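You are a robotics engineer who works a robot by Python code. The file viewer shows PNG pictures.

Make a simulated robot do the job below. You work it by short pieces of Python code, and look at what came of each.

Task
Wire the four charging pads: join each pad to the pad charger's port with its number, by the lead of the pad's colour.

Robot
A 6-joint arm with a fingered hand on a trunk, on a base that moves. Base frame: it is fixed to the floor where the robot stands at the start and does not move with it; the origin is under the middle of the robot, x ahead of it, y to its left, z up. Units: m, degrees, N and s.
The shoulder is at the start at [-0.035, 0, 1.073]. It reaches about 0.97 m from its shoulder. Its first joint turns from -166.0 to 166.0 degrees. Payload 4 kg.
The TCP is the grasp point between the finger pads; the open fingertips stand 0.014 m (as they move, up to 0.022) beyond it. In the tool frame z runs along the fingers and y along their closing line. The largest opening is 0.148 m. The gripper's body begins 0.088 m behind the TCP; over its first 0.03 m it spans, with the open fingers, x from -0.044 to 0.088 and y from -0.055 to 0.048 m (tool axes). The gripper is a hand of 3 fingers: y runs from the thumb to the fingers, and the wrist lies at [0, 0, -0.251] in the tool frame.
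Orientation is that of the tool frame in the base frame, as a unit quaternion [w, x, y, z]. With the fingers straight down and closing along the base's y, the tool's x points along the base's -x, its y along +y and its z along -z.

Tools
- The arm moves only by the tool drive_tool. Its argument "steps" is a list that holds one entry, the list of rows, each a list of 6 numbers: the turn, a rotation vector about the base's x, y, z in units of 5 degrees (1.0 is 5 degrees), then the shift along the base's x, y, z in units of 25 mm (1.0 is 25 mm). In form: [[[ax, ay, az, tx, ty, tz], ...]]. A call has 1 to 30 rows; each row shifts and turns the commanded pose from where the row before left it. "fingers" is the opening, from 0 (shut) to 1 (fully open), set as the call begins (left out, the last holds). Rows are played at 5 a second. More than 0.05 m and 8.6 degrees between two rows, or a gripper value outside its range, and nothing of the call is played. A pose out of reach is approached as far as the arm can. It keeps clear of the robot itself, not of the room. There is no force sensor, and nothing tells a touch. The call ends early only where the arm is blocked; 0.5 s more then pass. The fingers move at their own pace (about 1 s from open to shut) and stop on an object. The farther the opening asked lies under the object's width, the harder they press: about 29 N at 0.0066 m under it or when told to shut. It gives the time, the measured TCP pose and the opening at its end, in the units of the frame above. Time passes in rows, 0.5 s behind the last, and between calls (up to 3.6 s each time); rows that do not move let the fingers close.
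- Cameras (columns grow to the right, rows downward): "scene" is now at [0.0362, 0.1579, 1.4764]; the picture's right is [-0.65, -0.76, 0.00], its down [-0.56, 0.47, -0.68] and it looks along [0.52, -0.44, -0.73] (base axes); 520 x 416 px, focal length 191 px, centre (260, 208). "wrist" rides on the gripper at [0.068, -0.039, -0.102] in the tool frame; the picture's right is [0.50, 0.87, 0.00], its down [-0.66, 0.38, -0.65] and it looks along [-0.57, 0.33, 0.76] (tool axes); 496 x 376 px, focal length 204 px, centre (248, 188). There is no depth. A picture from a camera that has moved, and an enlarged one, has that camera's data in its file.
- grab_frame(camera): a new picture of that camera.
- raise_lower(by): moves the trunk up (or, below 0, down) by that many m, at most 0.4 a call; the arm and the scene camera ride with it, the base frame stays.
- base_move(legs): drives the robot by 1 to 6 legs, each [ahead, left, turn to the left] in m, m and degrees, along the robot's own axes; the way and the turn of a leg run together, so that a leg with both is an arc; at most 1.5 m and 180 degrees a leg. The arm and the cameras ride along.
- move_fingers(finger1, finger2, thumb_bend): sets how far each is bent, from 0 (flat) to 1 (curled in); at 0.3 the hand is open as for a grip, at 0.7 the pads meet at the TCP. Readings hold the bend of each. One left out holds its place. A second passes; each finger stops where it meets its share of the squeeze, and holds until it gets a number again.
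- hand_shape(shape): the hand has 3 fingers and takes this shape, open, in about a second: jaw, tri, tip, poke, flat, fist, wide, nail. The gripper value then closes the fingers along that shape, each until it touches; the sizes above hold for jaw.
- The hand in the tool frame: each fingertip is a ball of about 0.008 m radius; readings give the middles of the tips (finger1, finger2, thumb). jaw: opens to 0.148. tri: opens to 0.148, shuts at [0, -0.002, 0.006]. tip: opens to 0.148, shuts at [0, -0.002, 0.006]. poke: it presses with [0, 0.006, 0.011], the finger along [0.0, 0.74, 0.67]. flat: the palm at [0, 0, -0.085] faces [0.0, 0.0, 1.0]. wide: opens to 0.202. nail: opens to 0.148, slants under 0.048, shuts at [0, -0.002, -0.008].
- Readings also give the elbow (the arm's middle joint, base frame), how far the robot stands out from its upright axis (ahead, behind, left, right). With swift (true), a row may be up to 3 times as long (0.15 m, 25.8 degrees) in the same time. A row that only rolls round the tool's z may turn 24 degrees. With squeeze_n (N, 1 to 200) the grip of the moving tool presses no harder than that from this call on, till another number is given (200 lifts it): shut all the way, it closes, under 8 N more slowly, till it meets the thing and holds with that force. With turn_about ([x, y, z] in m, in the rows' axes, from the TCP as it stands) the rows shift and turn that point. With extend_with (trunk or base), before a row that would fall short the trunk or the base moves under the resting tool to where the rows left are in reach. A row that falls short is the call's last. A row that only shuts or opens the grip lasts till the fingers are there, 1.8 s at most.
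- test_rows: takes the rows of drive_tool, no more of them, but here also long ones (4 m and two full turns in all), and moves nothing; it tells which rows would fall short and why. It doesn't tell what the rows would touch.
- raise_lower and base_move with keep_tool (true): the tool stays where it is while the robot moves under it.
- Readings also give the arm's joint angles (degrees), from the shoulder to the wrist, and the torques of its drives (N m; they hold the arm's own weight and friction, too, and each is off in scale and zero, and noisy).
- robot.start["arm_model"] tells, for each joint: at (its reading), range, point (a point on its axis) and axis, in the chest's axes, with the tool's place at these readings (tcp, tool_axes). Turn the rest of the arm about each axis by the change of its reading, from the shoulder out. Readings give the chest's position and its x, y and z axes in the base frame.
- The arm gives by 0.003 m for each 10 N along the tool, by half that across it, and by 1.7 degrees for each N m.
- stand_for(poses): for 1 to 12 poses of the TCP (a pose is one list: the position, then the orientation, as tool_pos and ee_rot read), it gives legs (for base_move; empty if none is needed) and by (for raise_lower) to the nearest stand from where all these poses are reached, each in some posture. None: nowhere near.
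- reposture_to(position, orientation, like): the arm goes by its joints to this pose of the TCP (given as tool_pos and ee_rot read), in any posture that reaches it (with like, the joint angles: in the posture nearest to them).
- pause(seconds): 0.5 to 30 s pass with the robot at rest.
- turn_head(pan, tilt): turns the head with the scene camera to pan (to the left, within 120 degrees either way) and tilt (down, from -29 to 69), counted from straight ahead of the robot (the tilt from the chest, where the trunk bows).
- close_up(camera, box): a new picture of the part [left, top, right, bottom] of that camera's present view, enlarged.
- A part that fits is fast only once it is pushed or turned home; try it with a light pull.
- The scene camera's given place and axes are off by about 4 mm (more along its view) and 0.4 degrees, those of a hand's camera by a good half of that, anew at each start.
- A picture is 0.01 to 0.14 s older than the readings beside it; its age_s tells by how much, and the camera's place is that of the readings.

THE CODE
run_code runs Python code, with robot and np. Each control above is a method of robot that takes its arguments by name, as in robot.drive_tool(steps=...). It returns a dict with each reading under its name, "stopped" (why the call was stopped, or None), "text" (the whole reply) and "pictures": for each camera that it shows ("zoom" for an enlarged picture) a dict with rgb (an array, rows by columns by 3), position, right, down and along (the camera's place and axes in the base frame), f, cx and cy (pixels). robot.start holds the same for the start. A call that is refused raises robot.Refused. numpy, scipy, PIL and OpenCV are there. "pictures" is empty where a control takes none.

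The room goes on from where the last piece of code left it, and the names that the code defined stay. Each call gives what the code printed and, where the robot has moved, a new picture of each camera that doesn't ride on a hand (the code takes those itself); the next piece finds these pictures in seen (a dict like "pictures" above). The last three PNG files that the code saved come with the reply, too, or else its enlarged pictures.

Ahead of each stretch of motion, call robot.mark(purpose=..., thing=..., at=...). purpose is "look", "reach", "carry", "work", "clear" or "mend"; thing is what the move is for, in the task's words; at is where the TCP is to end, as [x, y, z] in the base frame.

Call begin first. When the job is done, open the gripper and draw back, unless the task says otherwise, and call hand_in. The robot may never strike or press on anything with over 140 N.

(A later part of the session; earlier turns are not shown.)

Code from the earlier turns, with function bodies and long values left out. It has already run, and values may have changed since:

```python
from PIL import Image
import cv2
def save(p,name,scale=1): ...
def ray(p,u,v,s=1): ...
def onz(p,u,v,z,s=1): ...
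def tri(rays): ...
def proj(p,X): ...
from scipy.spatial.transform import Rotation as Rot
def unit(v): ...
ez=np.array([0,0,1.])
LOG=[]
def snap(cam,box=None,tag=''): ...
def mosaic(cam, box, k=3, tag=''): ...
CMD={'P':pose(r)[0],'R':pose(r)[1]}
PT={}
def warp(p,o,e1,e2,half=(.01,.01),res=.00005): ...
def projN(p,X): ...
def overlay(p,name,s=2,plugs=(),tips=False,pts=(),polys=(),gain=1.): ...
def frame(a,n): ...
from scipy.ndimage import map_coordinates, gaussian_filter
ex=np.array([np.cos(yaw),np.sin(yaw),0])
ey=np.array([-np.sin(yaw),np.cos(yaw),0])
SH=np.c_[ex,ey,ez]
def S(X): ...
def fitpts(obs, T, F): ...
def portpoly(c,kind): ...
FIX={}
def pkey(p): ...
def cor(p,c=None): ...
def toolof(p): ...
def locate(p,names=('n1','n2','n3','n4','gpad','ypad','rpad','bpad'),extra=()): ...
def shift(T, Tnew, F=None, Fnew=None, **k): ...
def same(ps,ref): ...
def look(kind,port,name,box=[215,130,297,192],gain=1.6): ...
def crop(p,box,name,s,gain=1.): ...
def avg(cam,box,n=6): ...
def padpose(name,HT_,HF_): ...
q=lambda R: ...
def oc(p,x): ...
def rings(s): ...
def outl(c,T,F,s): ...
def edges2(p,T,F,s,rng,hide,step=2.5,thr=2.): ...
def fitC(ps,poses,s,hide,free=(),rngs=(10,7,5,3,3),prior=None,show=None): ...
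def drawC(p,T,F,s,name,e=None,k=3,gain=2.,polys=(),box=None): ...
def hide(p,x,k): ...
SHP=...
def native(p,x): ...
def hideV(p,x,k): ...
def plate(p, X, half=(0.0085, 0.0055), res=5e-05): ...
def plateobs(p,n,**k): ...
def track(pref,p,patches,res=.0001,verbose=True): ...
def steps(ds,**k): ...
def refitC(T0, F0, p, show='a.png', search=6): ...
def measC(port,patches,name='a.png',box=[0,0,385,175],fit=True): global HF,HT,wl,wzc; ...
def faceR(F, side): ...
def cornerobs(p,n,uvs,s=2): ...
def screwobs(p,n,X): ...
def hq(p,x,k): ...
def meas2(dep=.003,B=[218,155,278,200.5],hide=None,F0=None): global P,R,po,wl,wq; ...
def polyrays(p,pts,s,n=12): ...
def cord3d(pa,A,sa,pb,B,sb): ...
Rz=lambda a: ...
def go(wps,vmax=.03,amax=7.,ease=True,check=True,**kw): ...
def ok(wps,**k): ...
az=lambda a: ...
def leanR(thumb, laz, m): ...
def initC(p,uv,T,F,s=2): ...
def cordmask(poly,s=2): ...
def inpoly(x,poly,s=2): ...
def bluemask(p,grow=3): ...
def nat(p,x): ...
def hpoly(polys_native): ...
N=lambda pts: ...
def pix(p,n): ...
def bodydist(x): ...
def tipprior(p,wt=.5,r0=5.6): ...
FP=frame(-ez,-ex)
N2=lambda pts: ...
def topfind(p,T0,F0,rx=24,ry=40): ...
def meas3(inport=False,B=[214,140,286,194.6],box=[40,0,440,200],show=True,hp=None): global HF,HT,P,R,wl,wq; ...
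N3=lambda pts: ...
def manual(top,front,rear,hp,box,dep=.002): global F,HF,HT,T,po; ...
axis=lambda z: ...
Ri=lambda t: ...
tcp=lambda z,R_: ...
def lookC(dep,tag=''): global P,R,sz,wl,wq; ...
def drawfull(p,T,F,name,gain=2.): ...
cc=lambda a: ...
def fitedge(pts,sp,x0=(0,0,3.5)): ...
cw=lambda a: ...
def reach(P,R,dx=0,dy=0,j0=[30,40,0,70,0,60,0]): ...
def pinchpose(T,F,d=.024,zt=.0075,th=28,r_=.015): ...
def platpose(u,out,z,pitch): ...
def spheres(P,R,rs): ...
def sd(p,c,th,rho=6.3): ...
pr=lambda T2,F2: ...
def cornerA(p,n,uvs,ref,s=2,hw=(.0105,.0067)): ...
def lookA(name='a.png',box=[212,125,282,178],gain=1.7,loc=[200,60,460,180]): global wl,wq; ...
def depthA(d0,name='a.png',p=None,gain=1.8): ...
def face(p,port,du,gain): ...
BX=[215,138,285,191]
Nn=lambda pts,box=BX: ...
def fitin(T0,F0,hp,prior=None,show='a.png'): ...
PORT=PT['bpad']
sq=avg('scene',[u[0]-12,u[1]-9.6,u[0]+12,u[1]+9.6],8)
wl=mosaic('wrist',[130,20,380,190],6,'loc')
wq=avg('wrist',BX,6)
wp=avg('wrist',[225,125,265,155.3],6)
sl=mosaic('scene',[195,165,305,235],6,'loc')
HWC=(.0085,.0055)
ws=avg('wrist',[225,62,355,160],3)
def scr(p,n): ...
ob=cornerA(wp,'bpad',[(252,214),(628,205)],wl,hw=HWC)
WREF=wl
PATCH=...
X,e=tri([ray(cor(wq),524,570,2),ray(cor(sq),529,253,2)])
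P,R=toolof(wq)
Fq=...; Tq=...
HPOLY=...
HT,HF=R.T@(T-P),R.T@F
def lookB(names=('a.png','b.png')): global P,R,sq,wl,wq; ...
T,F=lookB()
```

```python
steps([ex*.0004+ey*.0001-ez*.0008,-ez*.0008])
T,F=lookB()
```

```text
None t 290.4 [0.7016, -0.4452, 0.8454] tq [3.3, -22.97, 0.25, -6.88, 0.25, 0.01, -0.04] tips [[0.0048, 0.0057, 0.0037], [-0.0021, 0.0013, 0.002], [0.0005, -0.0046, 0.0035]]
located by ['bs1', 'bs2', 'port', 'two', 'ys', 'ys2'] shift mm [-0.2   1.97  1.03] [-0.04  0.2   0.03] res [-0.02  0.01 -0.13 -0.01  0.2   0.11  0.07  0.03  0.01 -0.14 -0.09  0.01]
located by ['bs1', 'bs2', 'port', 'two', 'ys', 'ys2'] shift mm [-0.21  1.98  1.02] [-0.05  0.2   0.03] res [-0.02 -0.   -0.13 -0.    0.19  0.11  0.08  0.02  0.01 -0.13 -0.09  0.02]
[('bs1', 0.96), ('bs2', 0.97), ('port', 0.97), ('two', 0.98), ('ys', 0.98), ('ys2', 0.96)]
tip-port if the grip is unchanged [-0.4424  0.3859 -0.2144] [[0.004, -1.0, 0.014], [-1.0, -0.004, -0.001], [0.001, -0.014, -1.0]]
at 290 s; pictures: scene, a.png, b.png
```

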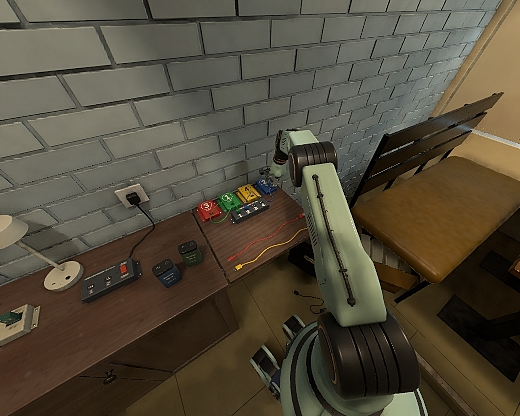

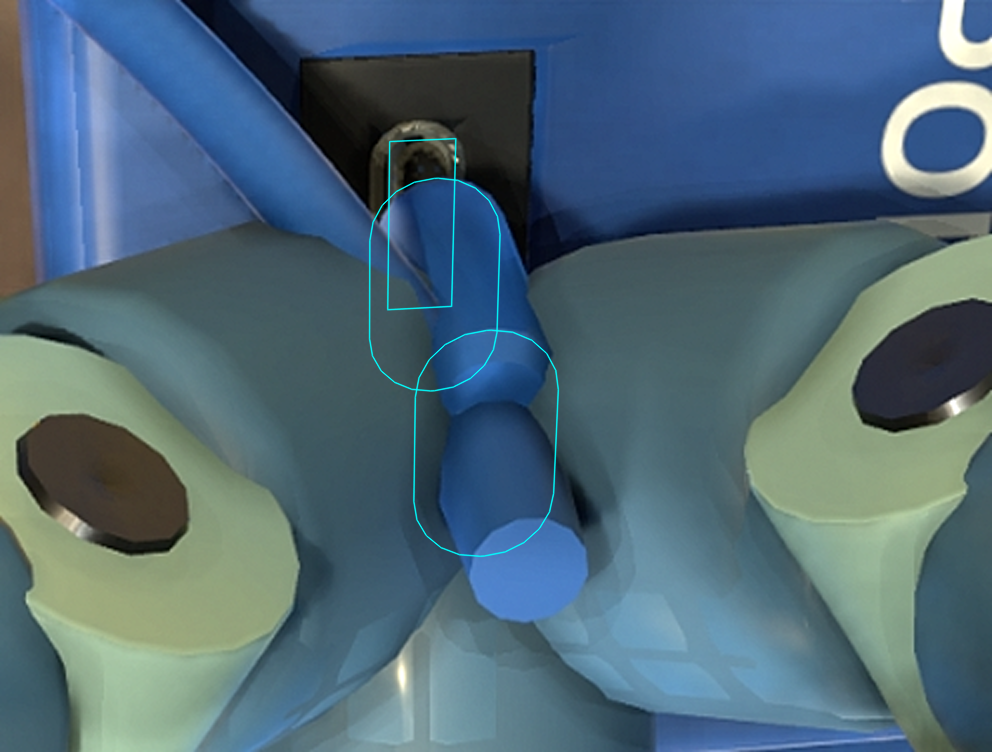

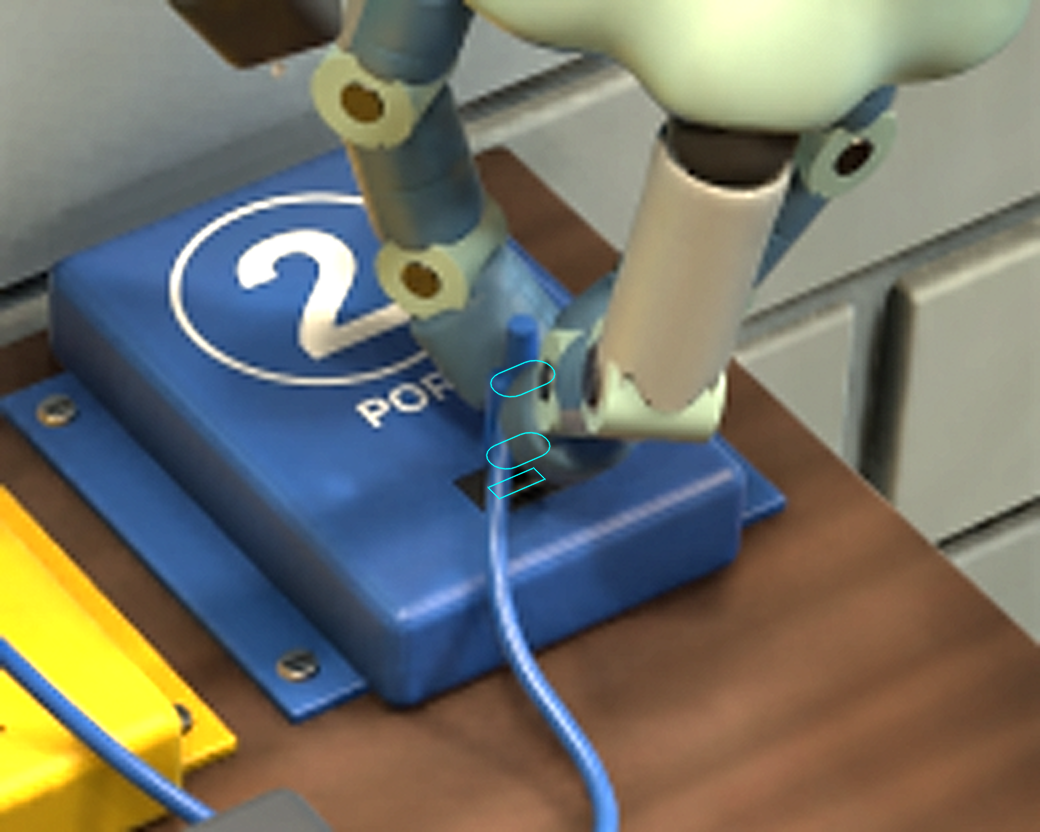

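```python
steps([-ey*.0003-ez*.0013,-ez*.0014,-ez*.0013])
T,F=lookB()
```

```text
None t 291.3 [0.7017, -0.4452, 0.8438] tq [3.18, -21.16, -0.03, -5.14, 0.01, -0.03, -0.07] tips [[0.0045, 0.007, 0.0039], [-0.0021, 0.0013, 0.002], [-0.0003, -0.0035, 0.004]]
located by ['bs1', 'bs2', 'port', 'two', 'ys', 'ys2'] shift mm [-0.02  0.96  2.88] [-0.09  0.22 -0.07] res [-0.02 -0.03 -0.13 -0.01  0.22  0.09  0.11  0.12  0.02 -0.18 -0.14  0.04]
located by ['bs1', 'bs2', 'port', 'two', 'ys', 'ys2'] shift mm [-0.09  0.93  2.8 ] [-0.08  0.19 -0.06] res [-0.03 -0.03 -0.12  0.03  0.17  0.1   0.12  0.04  0.01 -0.16 -0.1   0.04]
[('bs1', 0.96), ('bs2', 0.98), ('port', 0.97), ('two', 0.98), ('ys', 0.97), ('ys2', 0.97)]
tip-port if the grip is unchanged [-0.675  -0.6847 -2.7241] [[0.005, -1.0, 0.015], [-1.0, -0.004, 0.003], [-0.003, -0.015, -1.0]]
at 291 s; pictures: scene, a.png, b.png
```

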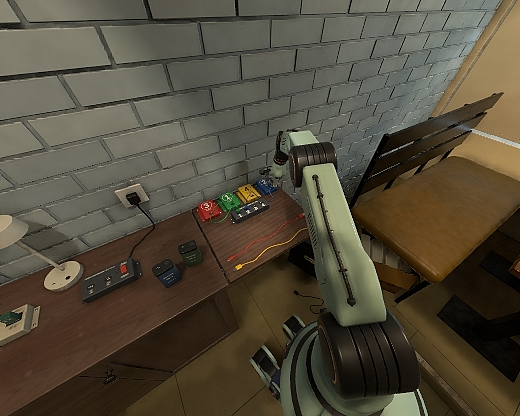

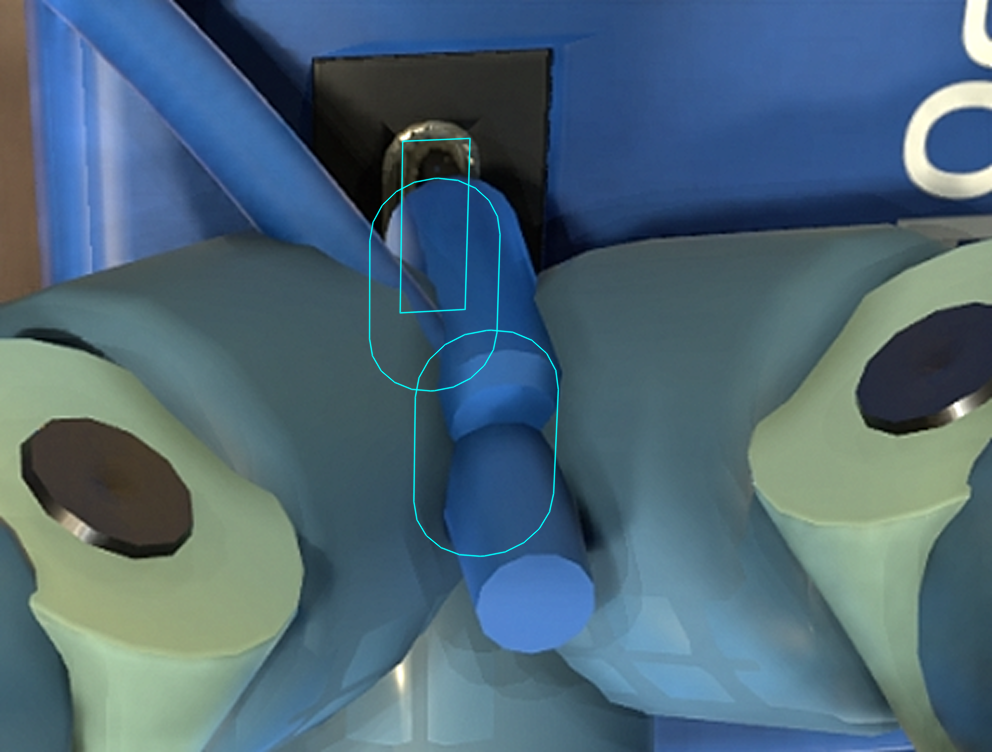

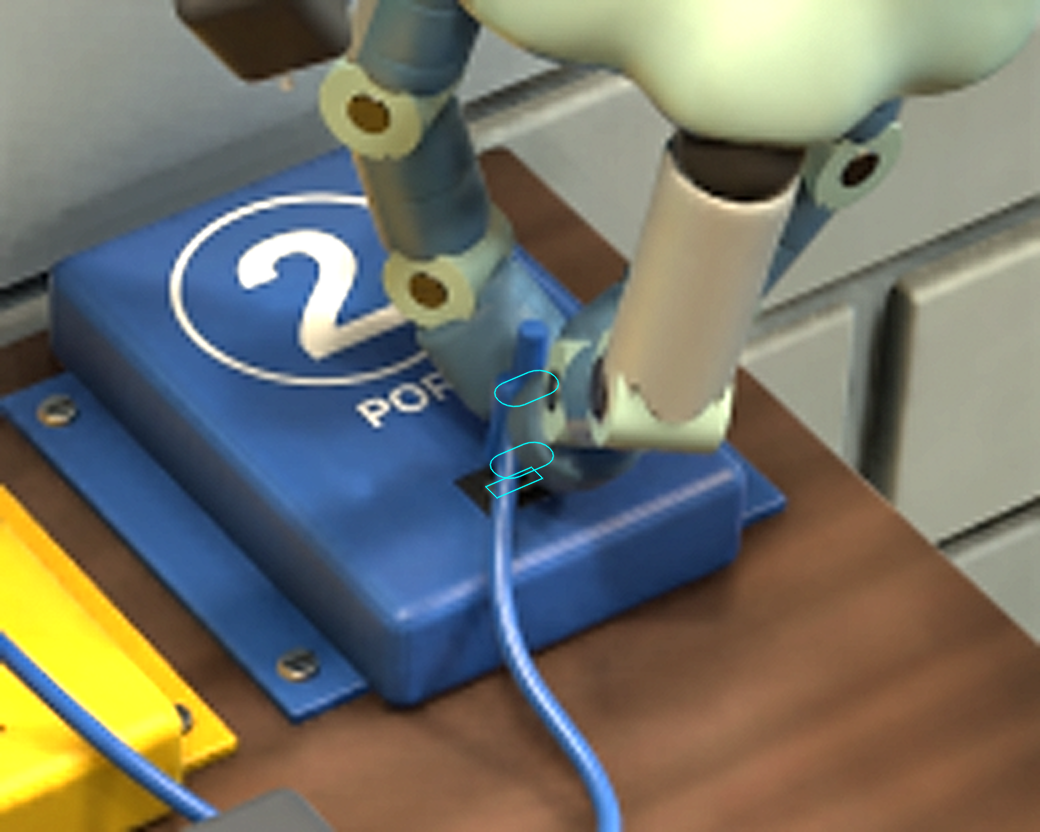

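```python
def scfix(sq):
    # tie the scene picture to the pad by the reference view
    A=warp(SREF,PORT+ex*.04+ey*.02,ey,ex,(.012,.03),.0002);FIX.pop(pkey(sq),None)
    ob=[]
    for X,half in ((PT['bs1'],(.007,.007)),(PT['bs2'],(.007,.007)),(PORT+ex*.058+ey*.008,(.012,.014))):
        A=warp(SREF,X,ey,ex,half,.0002);B=warp(sq,X,ey,ex,(half[0]+.004,half[1]+.004),.0002)
        if (B.max(2)==0).mean()>.2: continue
        a,b=[np.sqrt(i.astype(np.float32).mean(2)) for i in (A,B)];C=cv2.matchTemplate(b,a,cv2.TM_CCOEFF_NORMED);i,j=np.unravel_index(C.argmax(),C.shape)
        if C[i,j]<.7 or min(i,j)==0 or i==C.shape[0]-1 or j==C.shape[1]-1: continue
        pk=lambda l,c,r_:.5*(l-r_)/(l-2*c+r_)
        dj=j+pk(*C[i,j-1:j+2])-(C.shape[1]-1)/2;di=i+pk(*C[i-1:i+2,j])-(C.shape[0]-1)/2
        ob.append(('s',X,proj(cor(sq),X+ey*dj*.0002+ex*di*.0002)))
    locate(sq,names=(),extra=ob)
SREF=[p for p in LOG if p['cam']=='scene' and p['tag']=='loc'][-1]
def topC(uw,us):
    scfix(sq)
    X,e=tri([ray(cor(wq),*uw,2),ray(cor(sq),*us,2)]);d=S(X-PORT)*1000
    L=np.linalg.norm(d-[0,0,-1.5]);dep=1.5+32.7-L
    print('top',d.round(2),'err mm',round(e[0]*1000,2),'depth',round(dep,2),'lean deg (top toward u,v)',np.degrees(np.arctan2(d[:2],d[2]+1.5)).round(1),'tips',[(S(P+R@t-PORT)*1000).round(1).tolist() for t in wl['tips']])
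    a=-unit(X-PORT+ez*.0015);return X+a*.0327,frame(a,-ex)
T,F=topC((536,603),(533,328))
drawC(wq,T,F,SHP,'a.png');drawC(sq,T,F,SHP,'b.png',k=6,gain=2.5)
```

```text
located by ['s', 's', 's'] shift mm [ 0.19  0.05 -0.42] [-0.03  0.01  0.03] res [ 0.01  0.04  0.12 -0.   -0.13 -0.04]
top [-1.16 -0.92 32.38] err mm 0.05 depth 0.29 lean deg (top toward u,v) [-2.  -1.6] tips [[6.0, -5.5, 17.5], [-2.3, -8.8, 17.7], [-5.3, -4.8, 15.6]]
at 291 s; pictures: a.png, b.png
```

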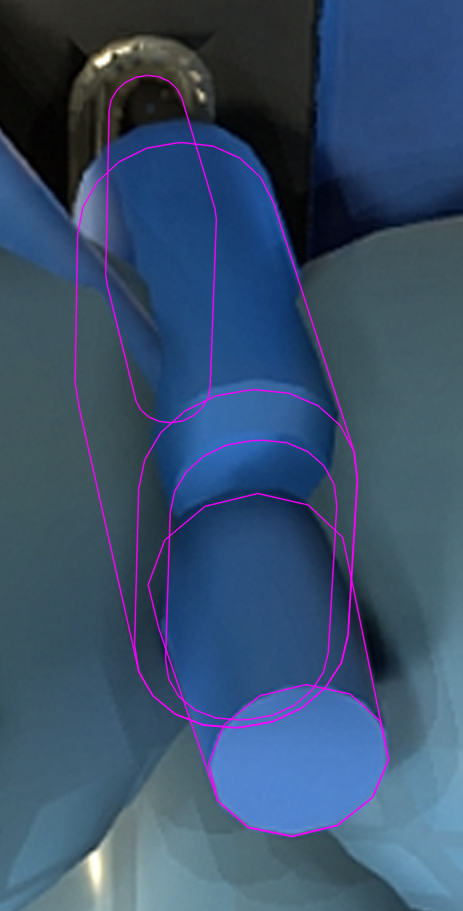

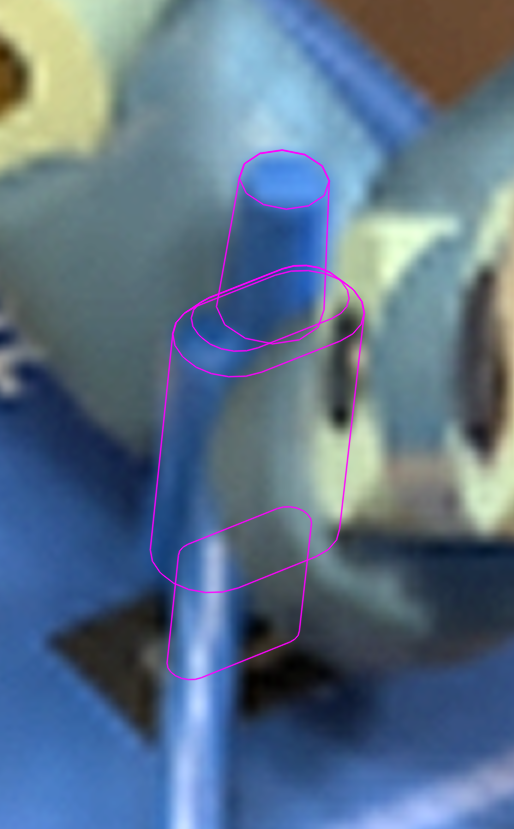

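```python
HPOLY=[Nn(h) for h in ([(0,210),(350,215),(400,270),(452,330),(448,380),(462,430),(448,500),(475,600),(490,752),(0,752)],[(530,275),(600,225),(992,205),(992,752),(560,752),(598,620),(582,490),(540,425),(553,375)],[(200,0),(335,100),(385,225),(445,290),(350,265)])]
def fitport(T,F,us,hp=None,sl_=.0003):
    o,d=ray(cor(sq),*us,2)
    def pr(i,T,F):
        X=T-F[:,2]*.0327;M=T-F[:,2]*max(0,(PORT[2]-T[2]))/2
        return np.tile(np.r_[np.cross(X-o,d)/.0003,(M-PORT)[:2]/sl_,Rot.from_matrix(F@FP.T).as_rotvec()[2]/.05],6)
    hid=hpoly(hp or HPOLY)
    (po,),_=fitC([wq],[(T,F)],SHP,lambda p,x,k:hid(p,x,k)|(k=='metal'),rngs=(10,8,6,4,3),show=['a.png'],prior=pr);T,F=po
    print('tip-port',(S(T-PORT)*1000).round(2),'top leans (u,v) deg',np.degrees(-S(F[:,2])[:2]).round(1),'yaw',np.degrees(Rot.from_matrix(F@FP.T).as_rotvec()[2]).round(1),'tips',[(F.T@(P+R@t-T)*1000).round(1).tolist() for t in wl['tips']])
    drawC(sq,T,F,SHP,'b.png',k=6,gain=2.5);return T,F
T,F=fitport(T,F,(533,328))
```

```text
med res 0.27 n 218 {}
tip-port [-0.25  1.19  0.07] top leans (u,v) deg [-1.7 -3.3] yaw 0.6 tips [[5.8, -6.7, -17.6], [9.0, 1.6, -18.2], [5.0, 4.7, -16.0]]
at 291 s; pictures: a.png, b.png
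```

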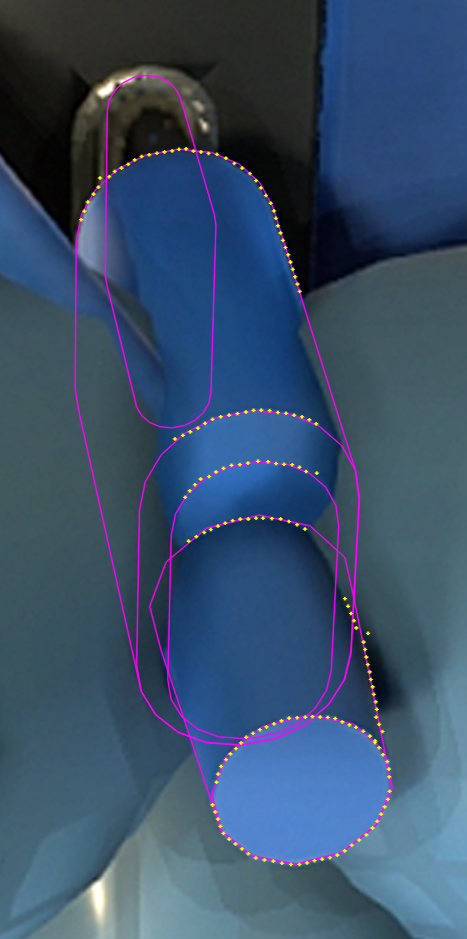

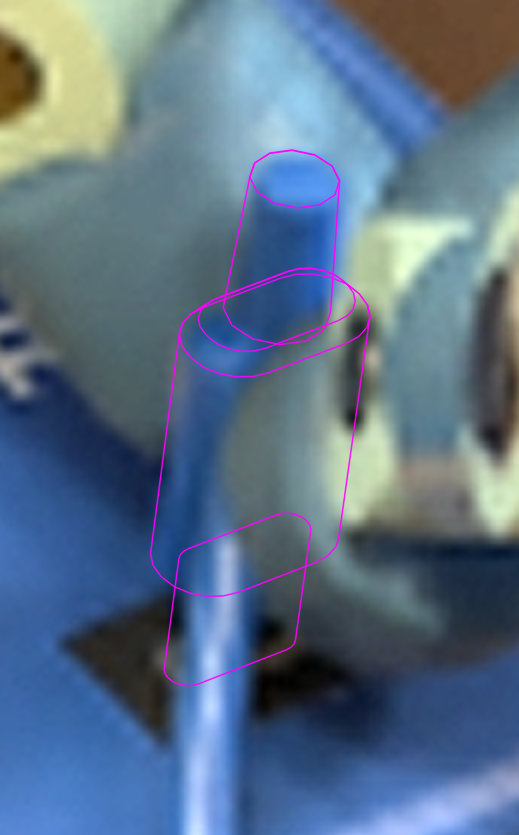

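```python
wp=avg('wrist',[234,139,258,157.2],16);same([wp],wl)
im=(np.clip(wp['rgb']/255.,0,1)**.55*255*1.5).clip(0,255).astype(np.uint8);Image.fromarray(cv2.resize(im,None,fx=2,fy=2,interpolation=cv2.INTER_CUBIC)).save('a.png')
u=projN(cor(sl),PORT+ez*.012)/6+[195,165];sz=avg('scene',[u[0]-7,u[1]-5.6,u[0]+7,u[1]+5.6],16)
im=(np.clip(sz['rgb'][110:300,170:350]/255.,0,1)**.6*255*1.5).clip(0,255).astype(np.uint8);Image.fromarray(cv2.resize(im,None,fx=5,fy=5,interpolation=cv2.INTER_CUBIC)).save('b.png')
```

```text
at 291 s; pictures: a.png, b.png
```

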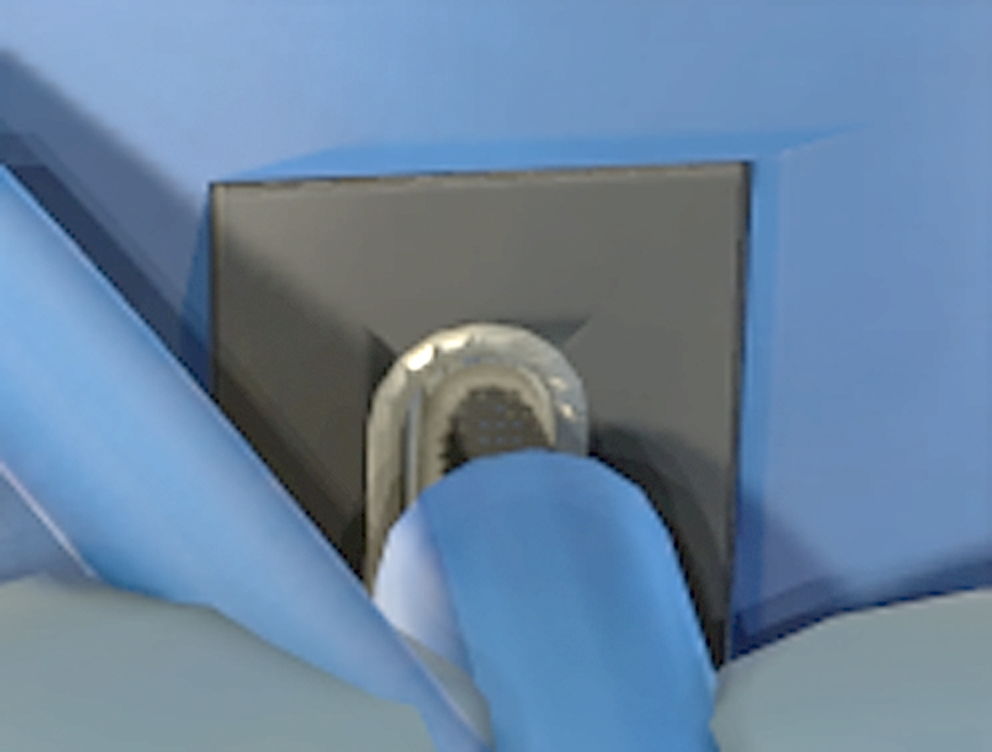

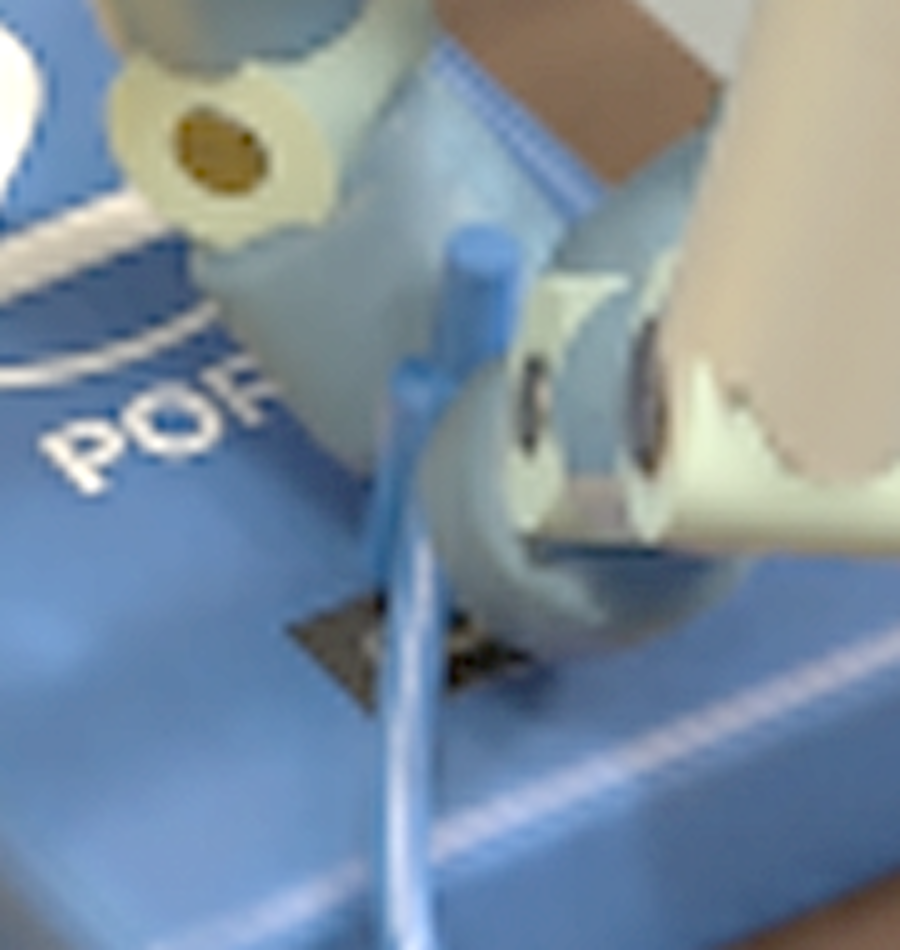

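```python
def onv(p,uv,v,s=2):
    o,d=ray(cor(p),*uv,s);t=((PORT+ey*v-o)@ey)/(d@ey);return S(o+d*t-PORT)*1000
print('cam',S(cor(wp)['position']-PORT)*1000)
for uv in [(212,183),(750,162),(480,323),(487,365)]: print(uv,(S(onz(cor(wp),*uv,PORT[2],2)-PORT)*1000).round(2))
for v in (.005,.0053,.0056): print(v,onv(wp,(540,449),v).round(2))
# the same edge with the plug known to be 1.4 mm above the port
print([ (i,p['t'],p['tag'],round(p['f'])) for i,p in enumerate(LOG) if p['t']>289 and p['cam']=='wrist'])
```

```text
cam [-21.1955  58.97   125.4389]
(212, 183) [-5.79  8.71  0.  ]
(750, 162) [5.33 8.71 0.  ]
(480, 323) [-0.22  5.44  0.  ]
(487, 365) [-0.06  4.51  0.  ]
0.005 [0.15 5.   5.39]
0.0053 [0.03 5.3  6.06]
0.0056 [-0.09  5.6   6.73]
[(542, 289.3, '', 1448), (543, 289.3, '', 204), (544, 289.3, 'loc', 1022), (546, 289.8, '', 1448), (547, 289.8, '', 204), (548, 289.8, 'loc', 1022), (550, 290.4, '', 1448), (551, 290.4, '', 204), (552, 290.4, 'loc', 1022), (554, 291.3, '', 1448), (555, 291.3, '', 204), (556, 291.3, 'loc', 1022), (558, 291.3, '', 3269)]
at 291 s; pictures: none, as the robot has not moved
```

```python
steps([ey*.0012+ex*.0005,ey*.0005-ez*.0015,ey*.0004-ez*.0015])
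T0,F0=lookB()
overlay(sq,'b.png',2,gain=2.2)
```

```text
None t 292.1 [0.7009, -0.4453, 0.8414] tq [1.34, -20.03, 0.21, -4.78, 0.36, -0.11, -0.03] tips [[0.0045, 0.007, 0.0039], [-0.0021, 0.0013, 0.002], [-0.0001, -0.0036, 0.0027]]
located by ['bs1', 'bs2', 'port', 'two', 'ys', 'ys2'] shift mm [-0.76  1.01  2.08] [-0.07  0.22 -0.04] res [-0.02 -0.01 -0.14 -0.01  0.21  0.09  0.09  0.09  0.02 -0.16 -0.11  0.02]
located by ['bs1', 'bs2', 'port', 'two', 'ys', 'ys2'] shift mm [-0.8   0.99  2.03] [-0.07  0.2  -0.04] res [-0.03 -0.01 -0.13  0.02  0.18  0.1   0.1   0.03  0.01 -0.15 -0.09  0.03]
[('bs1', 0.96), ('bs2', 0.97), ('port', 0.96), ('two', 0.98), ('ys', 0.98), ('ys2', 0.96)]
tip-port if the grip is unchanged [-0.5133 -0.271  -4.2179] [[0.004, -1.0, 0.015], [-1.0, -0.004, 0.0], [0.0, -0.015, -1.0]]
at 292 s; pictures: scene, a.png, b.png
```

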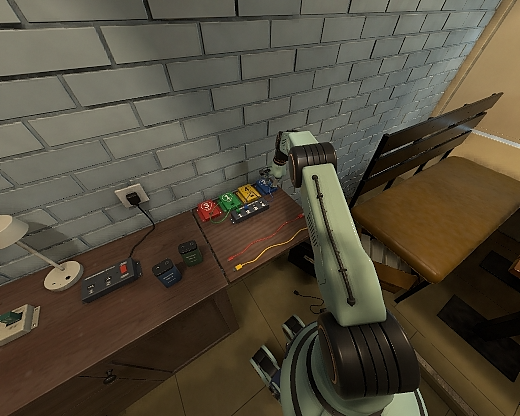

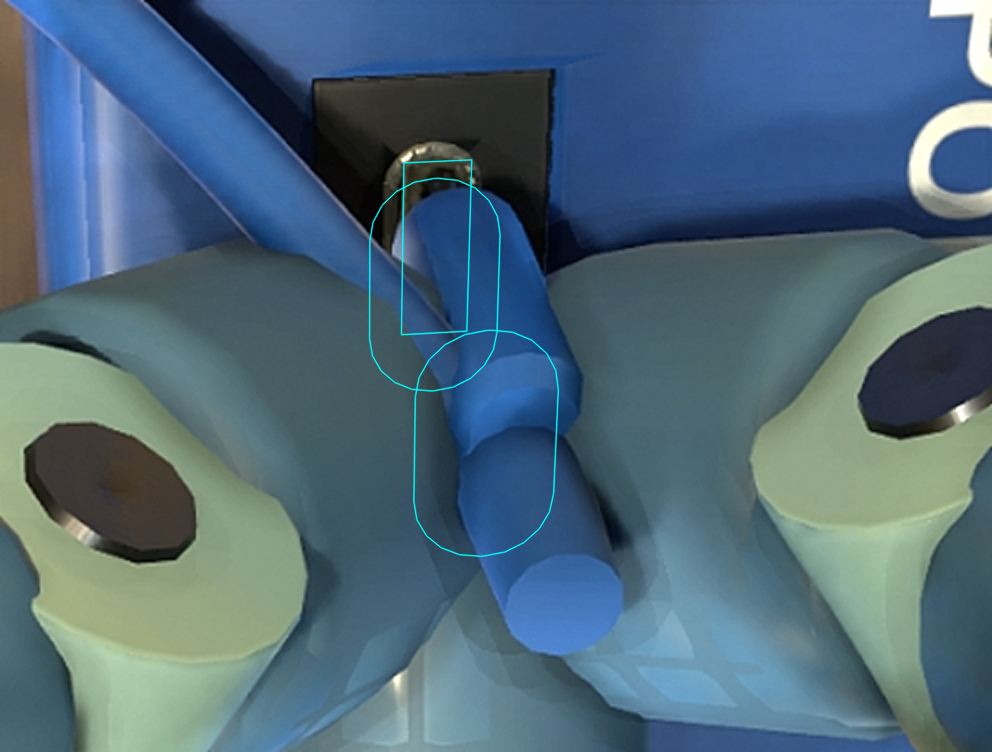

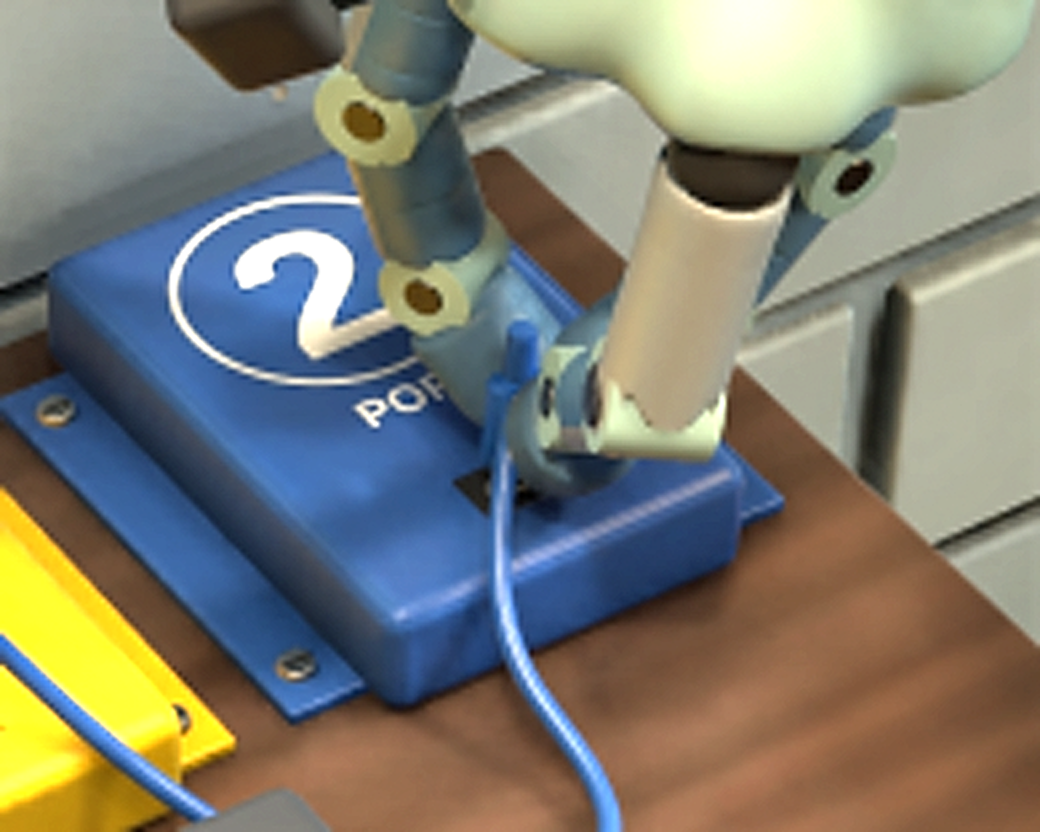

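```python
T,F=topC((564,604),(523,328))
HPOLY=[Nn(h) for h in ([(0,210),(350,215),(400,270),(462,335),(452,400),(470,455),(462,510),(490,600),(500,752),(0,752)],[(540,280),(600,225),(992,205),(992,752),(590,752),(628,620),(605,500),(562,430),(575,385)],[(200,0),(335,100),(390,240),(465,315),(440,390),(350,265)])]
T,F=fitport(T,F,(523,328))
```

```text
located by ['s', 's', 's'] shift mm [ 0.12 -0.08 -0.22] [-0.02  0.02  0.03] res [ 0.02  0.01  0.04  0.   -0.07 -0.01]
top [-0.13 -0.07 31.89] err mm 0.19 depth 0.81 lean deg (top toward u,v) [-0.2 -0.1] tips [[6.2, -5.1, 16.0], [-2.1, -8.4, 16.2], [-5.4, -4.2, 15.4]]
med res 0.25 n 246 {}
tip-port [-0.23  1.27 -0.39] top leans (u,v) deg [ 0.  -1.6] yaw 0.0 tips [[5.9, -6.4, -16.6], [9.2, 1.9, -16.9], [5.1, 5.2, -16.0]]
at 292 s; pictures: a.png, b.png
```

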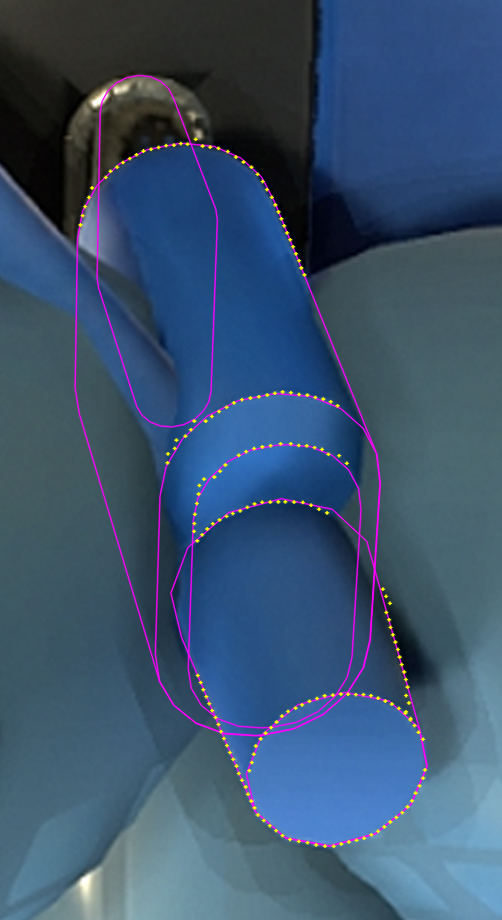

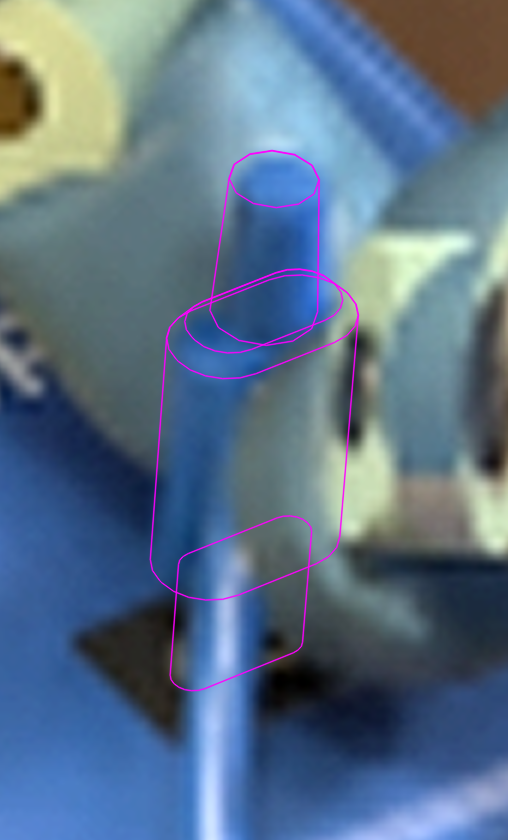

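```python
steps([ey*.0003-ez*.0013,ey*.0003-ez*.0014,ey*.0002-ez*.0013],fingers=0,squeeze_n=13)
T0,F0=lookB()
overlay(sq,'b.png',2,gain=2.2)
```

```text
None t 293.2 [0.7024, -0.4442, 0.8371] tq [1.0, -18.42, 0.28, -4.05, 0.34, 0.19, 0.02] tips [[0.0037, 0.0056, 0.0053], [-0.0062, 0.0028, 0.005], [-0.0003, -0.0044, 0.0054]]
located by ['bs1', 'bs2', 'port', 'two', 'ys', 'ys2'] shift mm [0.33 0.71 1.61] [-0.07  0.19 -0.04] res [-0.03 -0.02 -0.13 -0.    0.2   0.07  0.08  0.08  0.01 -0.14 -0.09  0.03]
located by ['bs1', 'bs2', 'port', 'two', 'ys', 'ys2'] shift mm [0.3  0.69 1.6 ] [-0.07  0.18 -0.04] res [-0.03 -0.02 -0.12  0.01  0.17  0.1   0.09  0.04  0.01 -0.13 -0.08  0.03]
[('bs1', 0.95), ('bs2', 0.97), ('port', 0.84), ('two', 0.98), ('ys', 0.98), ('ys2', 0.95)]
tip-port if the grip is unchanged [-0.1517  0.9181 -7.2402] [[0.003, -1.0, 0.016], [-1.0, -0.003, -0.002], [0.002, -0.016, -1.0]]
at 293 s; pictures: scene, a.png, b.png
```

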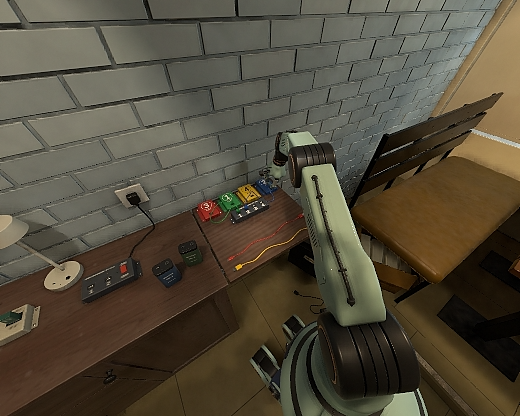

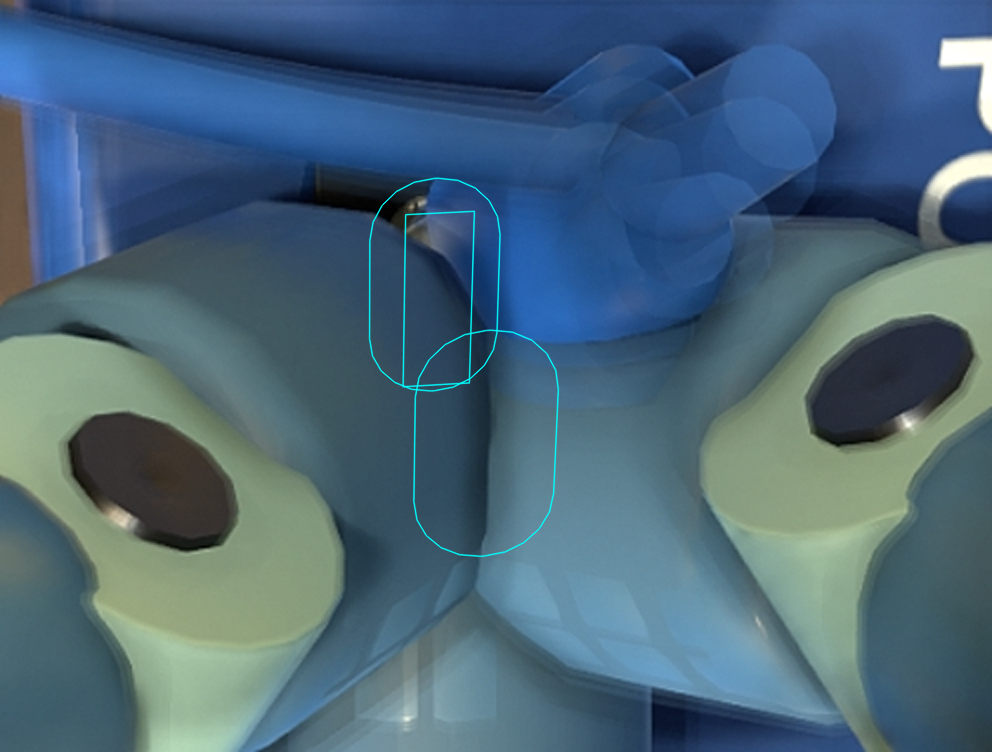

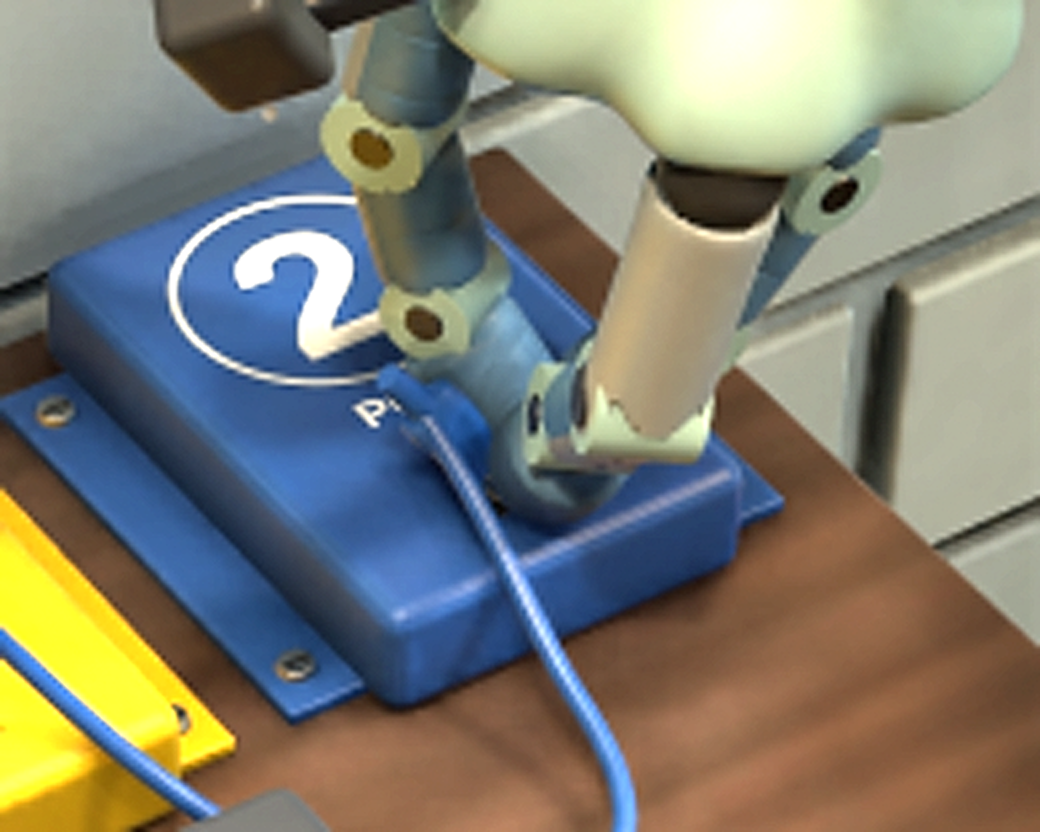

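```python
wq=avg('wrist',[205,110,305,186],5);overlay(wq,'a.png',2,gain=1.8,polys=[portpoly(PORT,'C')])
sq=avg('scene',[u[0]-8,u[1]-6.4,u[0]+8,u[1]+6.4],8);overlay(sq,'b.png',2,gain=2.2)
sm=mosaic('scene',[210,150,330,240],6);save(sm,'c.png',1.4)
```

```text
at 293 s; pictures: a.png, b.png, c.png
```

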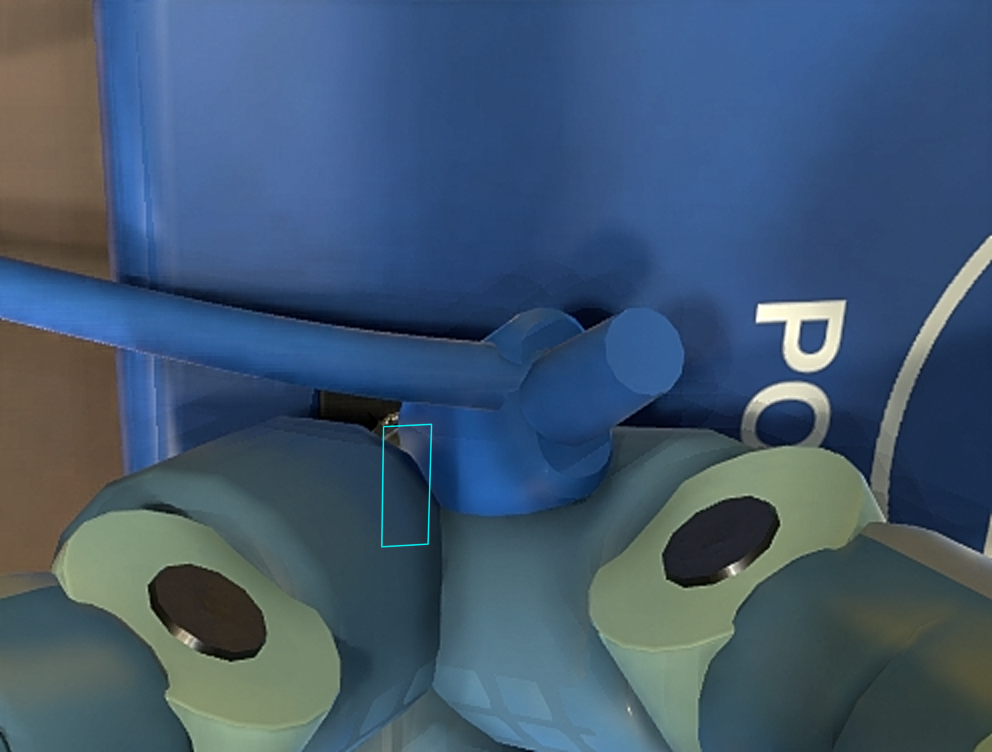

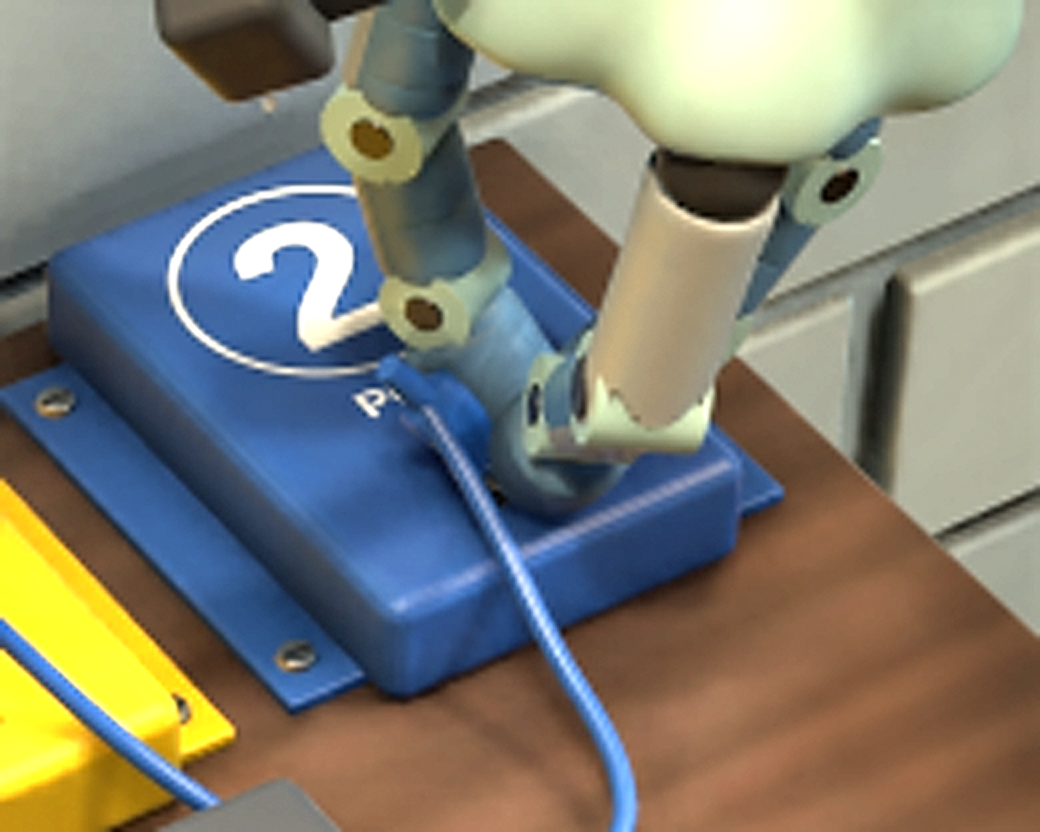

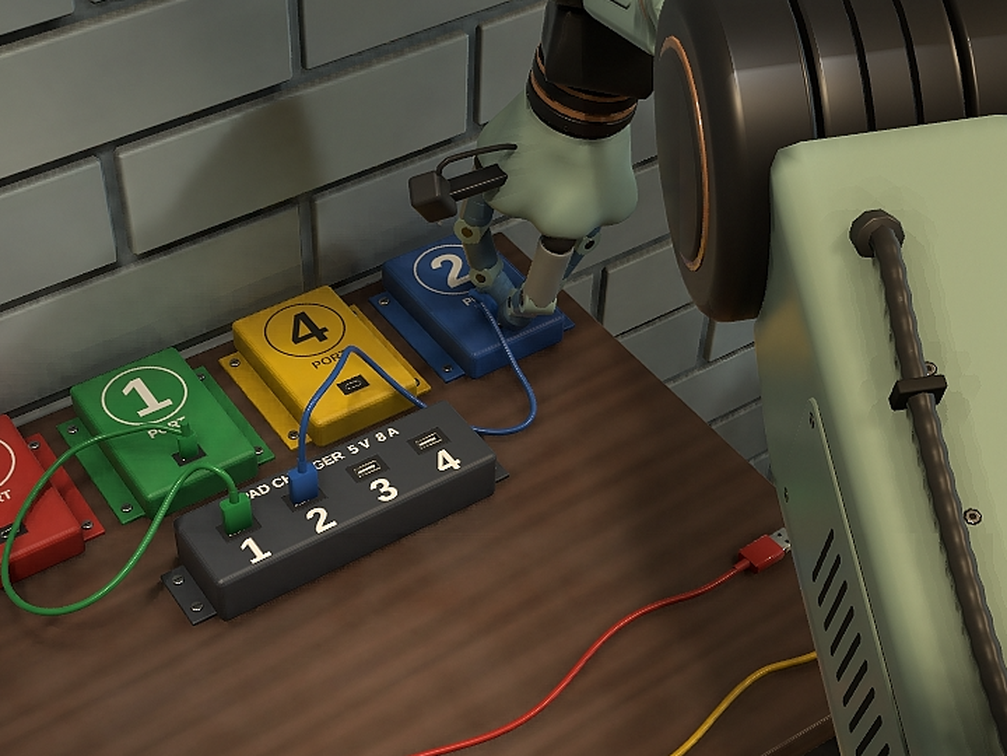

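```python
robot.mark(purpose="mend",thing="blue lead, small plug",at=[float(x) for x in CMD['P']+ez*.008-ey*.006])
steps([ez*.003-ey*.002,ez*.003-ey*.002,ez*.002-ey*.002],squeeze_n=5,fingers=0)
for i in range(3): snap('wrist');LOG.pop()
wq=avg('wrist',[205,110,305,186],5);overlay(wq,'a.png',2,gain=1.8,polys=[portpoly(PORT,'C')])
sq=avg('scene',[u[0]-8,u[1]-6.4,u[0]+8,u[1]+6.4],8);overlay(sq,'b.png',2,gain=2.2)
```

```text
None t 294.3 [0.6995, -0.4501, 0.8403] tq [3.05, -25.27, 0.14, -7.26, 0.29, -0.14, -0.04] tips [[0.0055, 0.0046, 0.006], [-0.0047, 0.0025, 0.006], [0.0, -0.0053, 0.0063]]
at 294 s; pictures: scene, a.png, b.png
```

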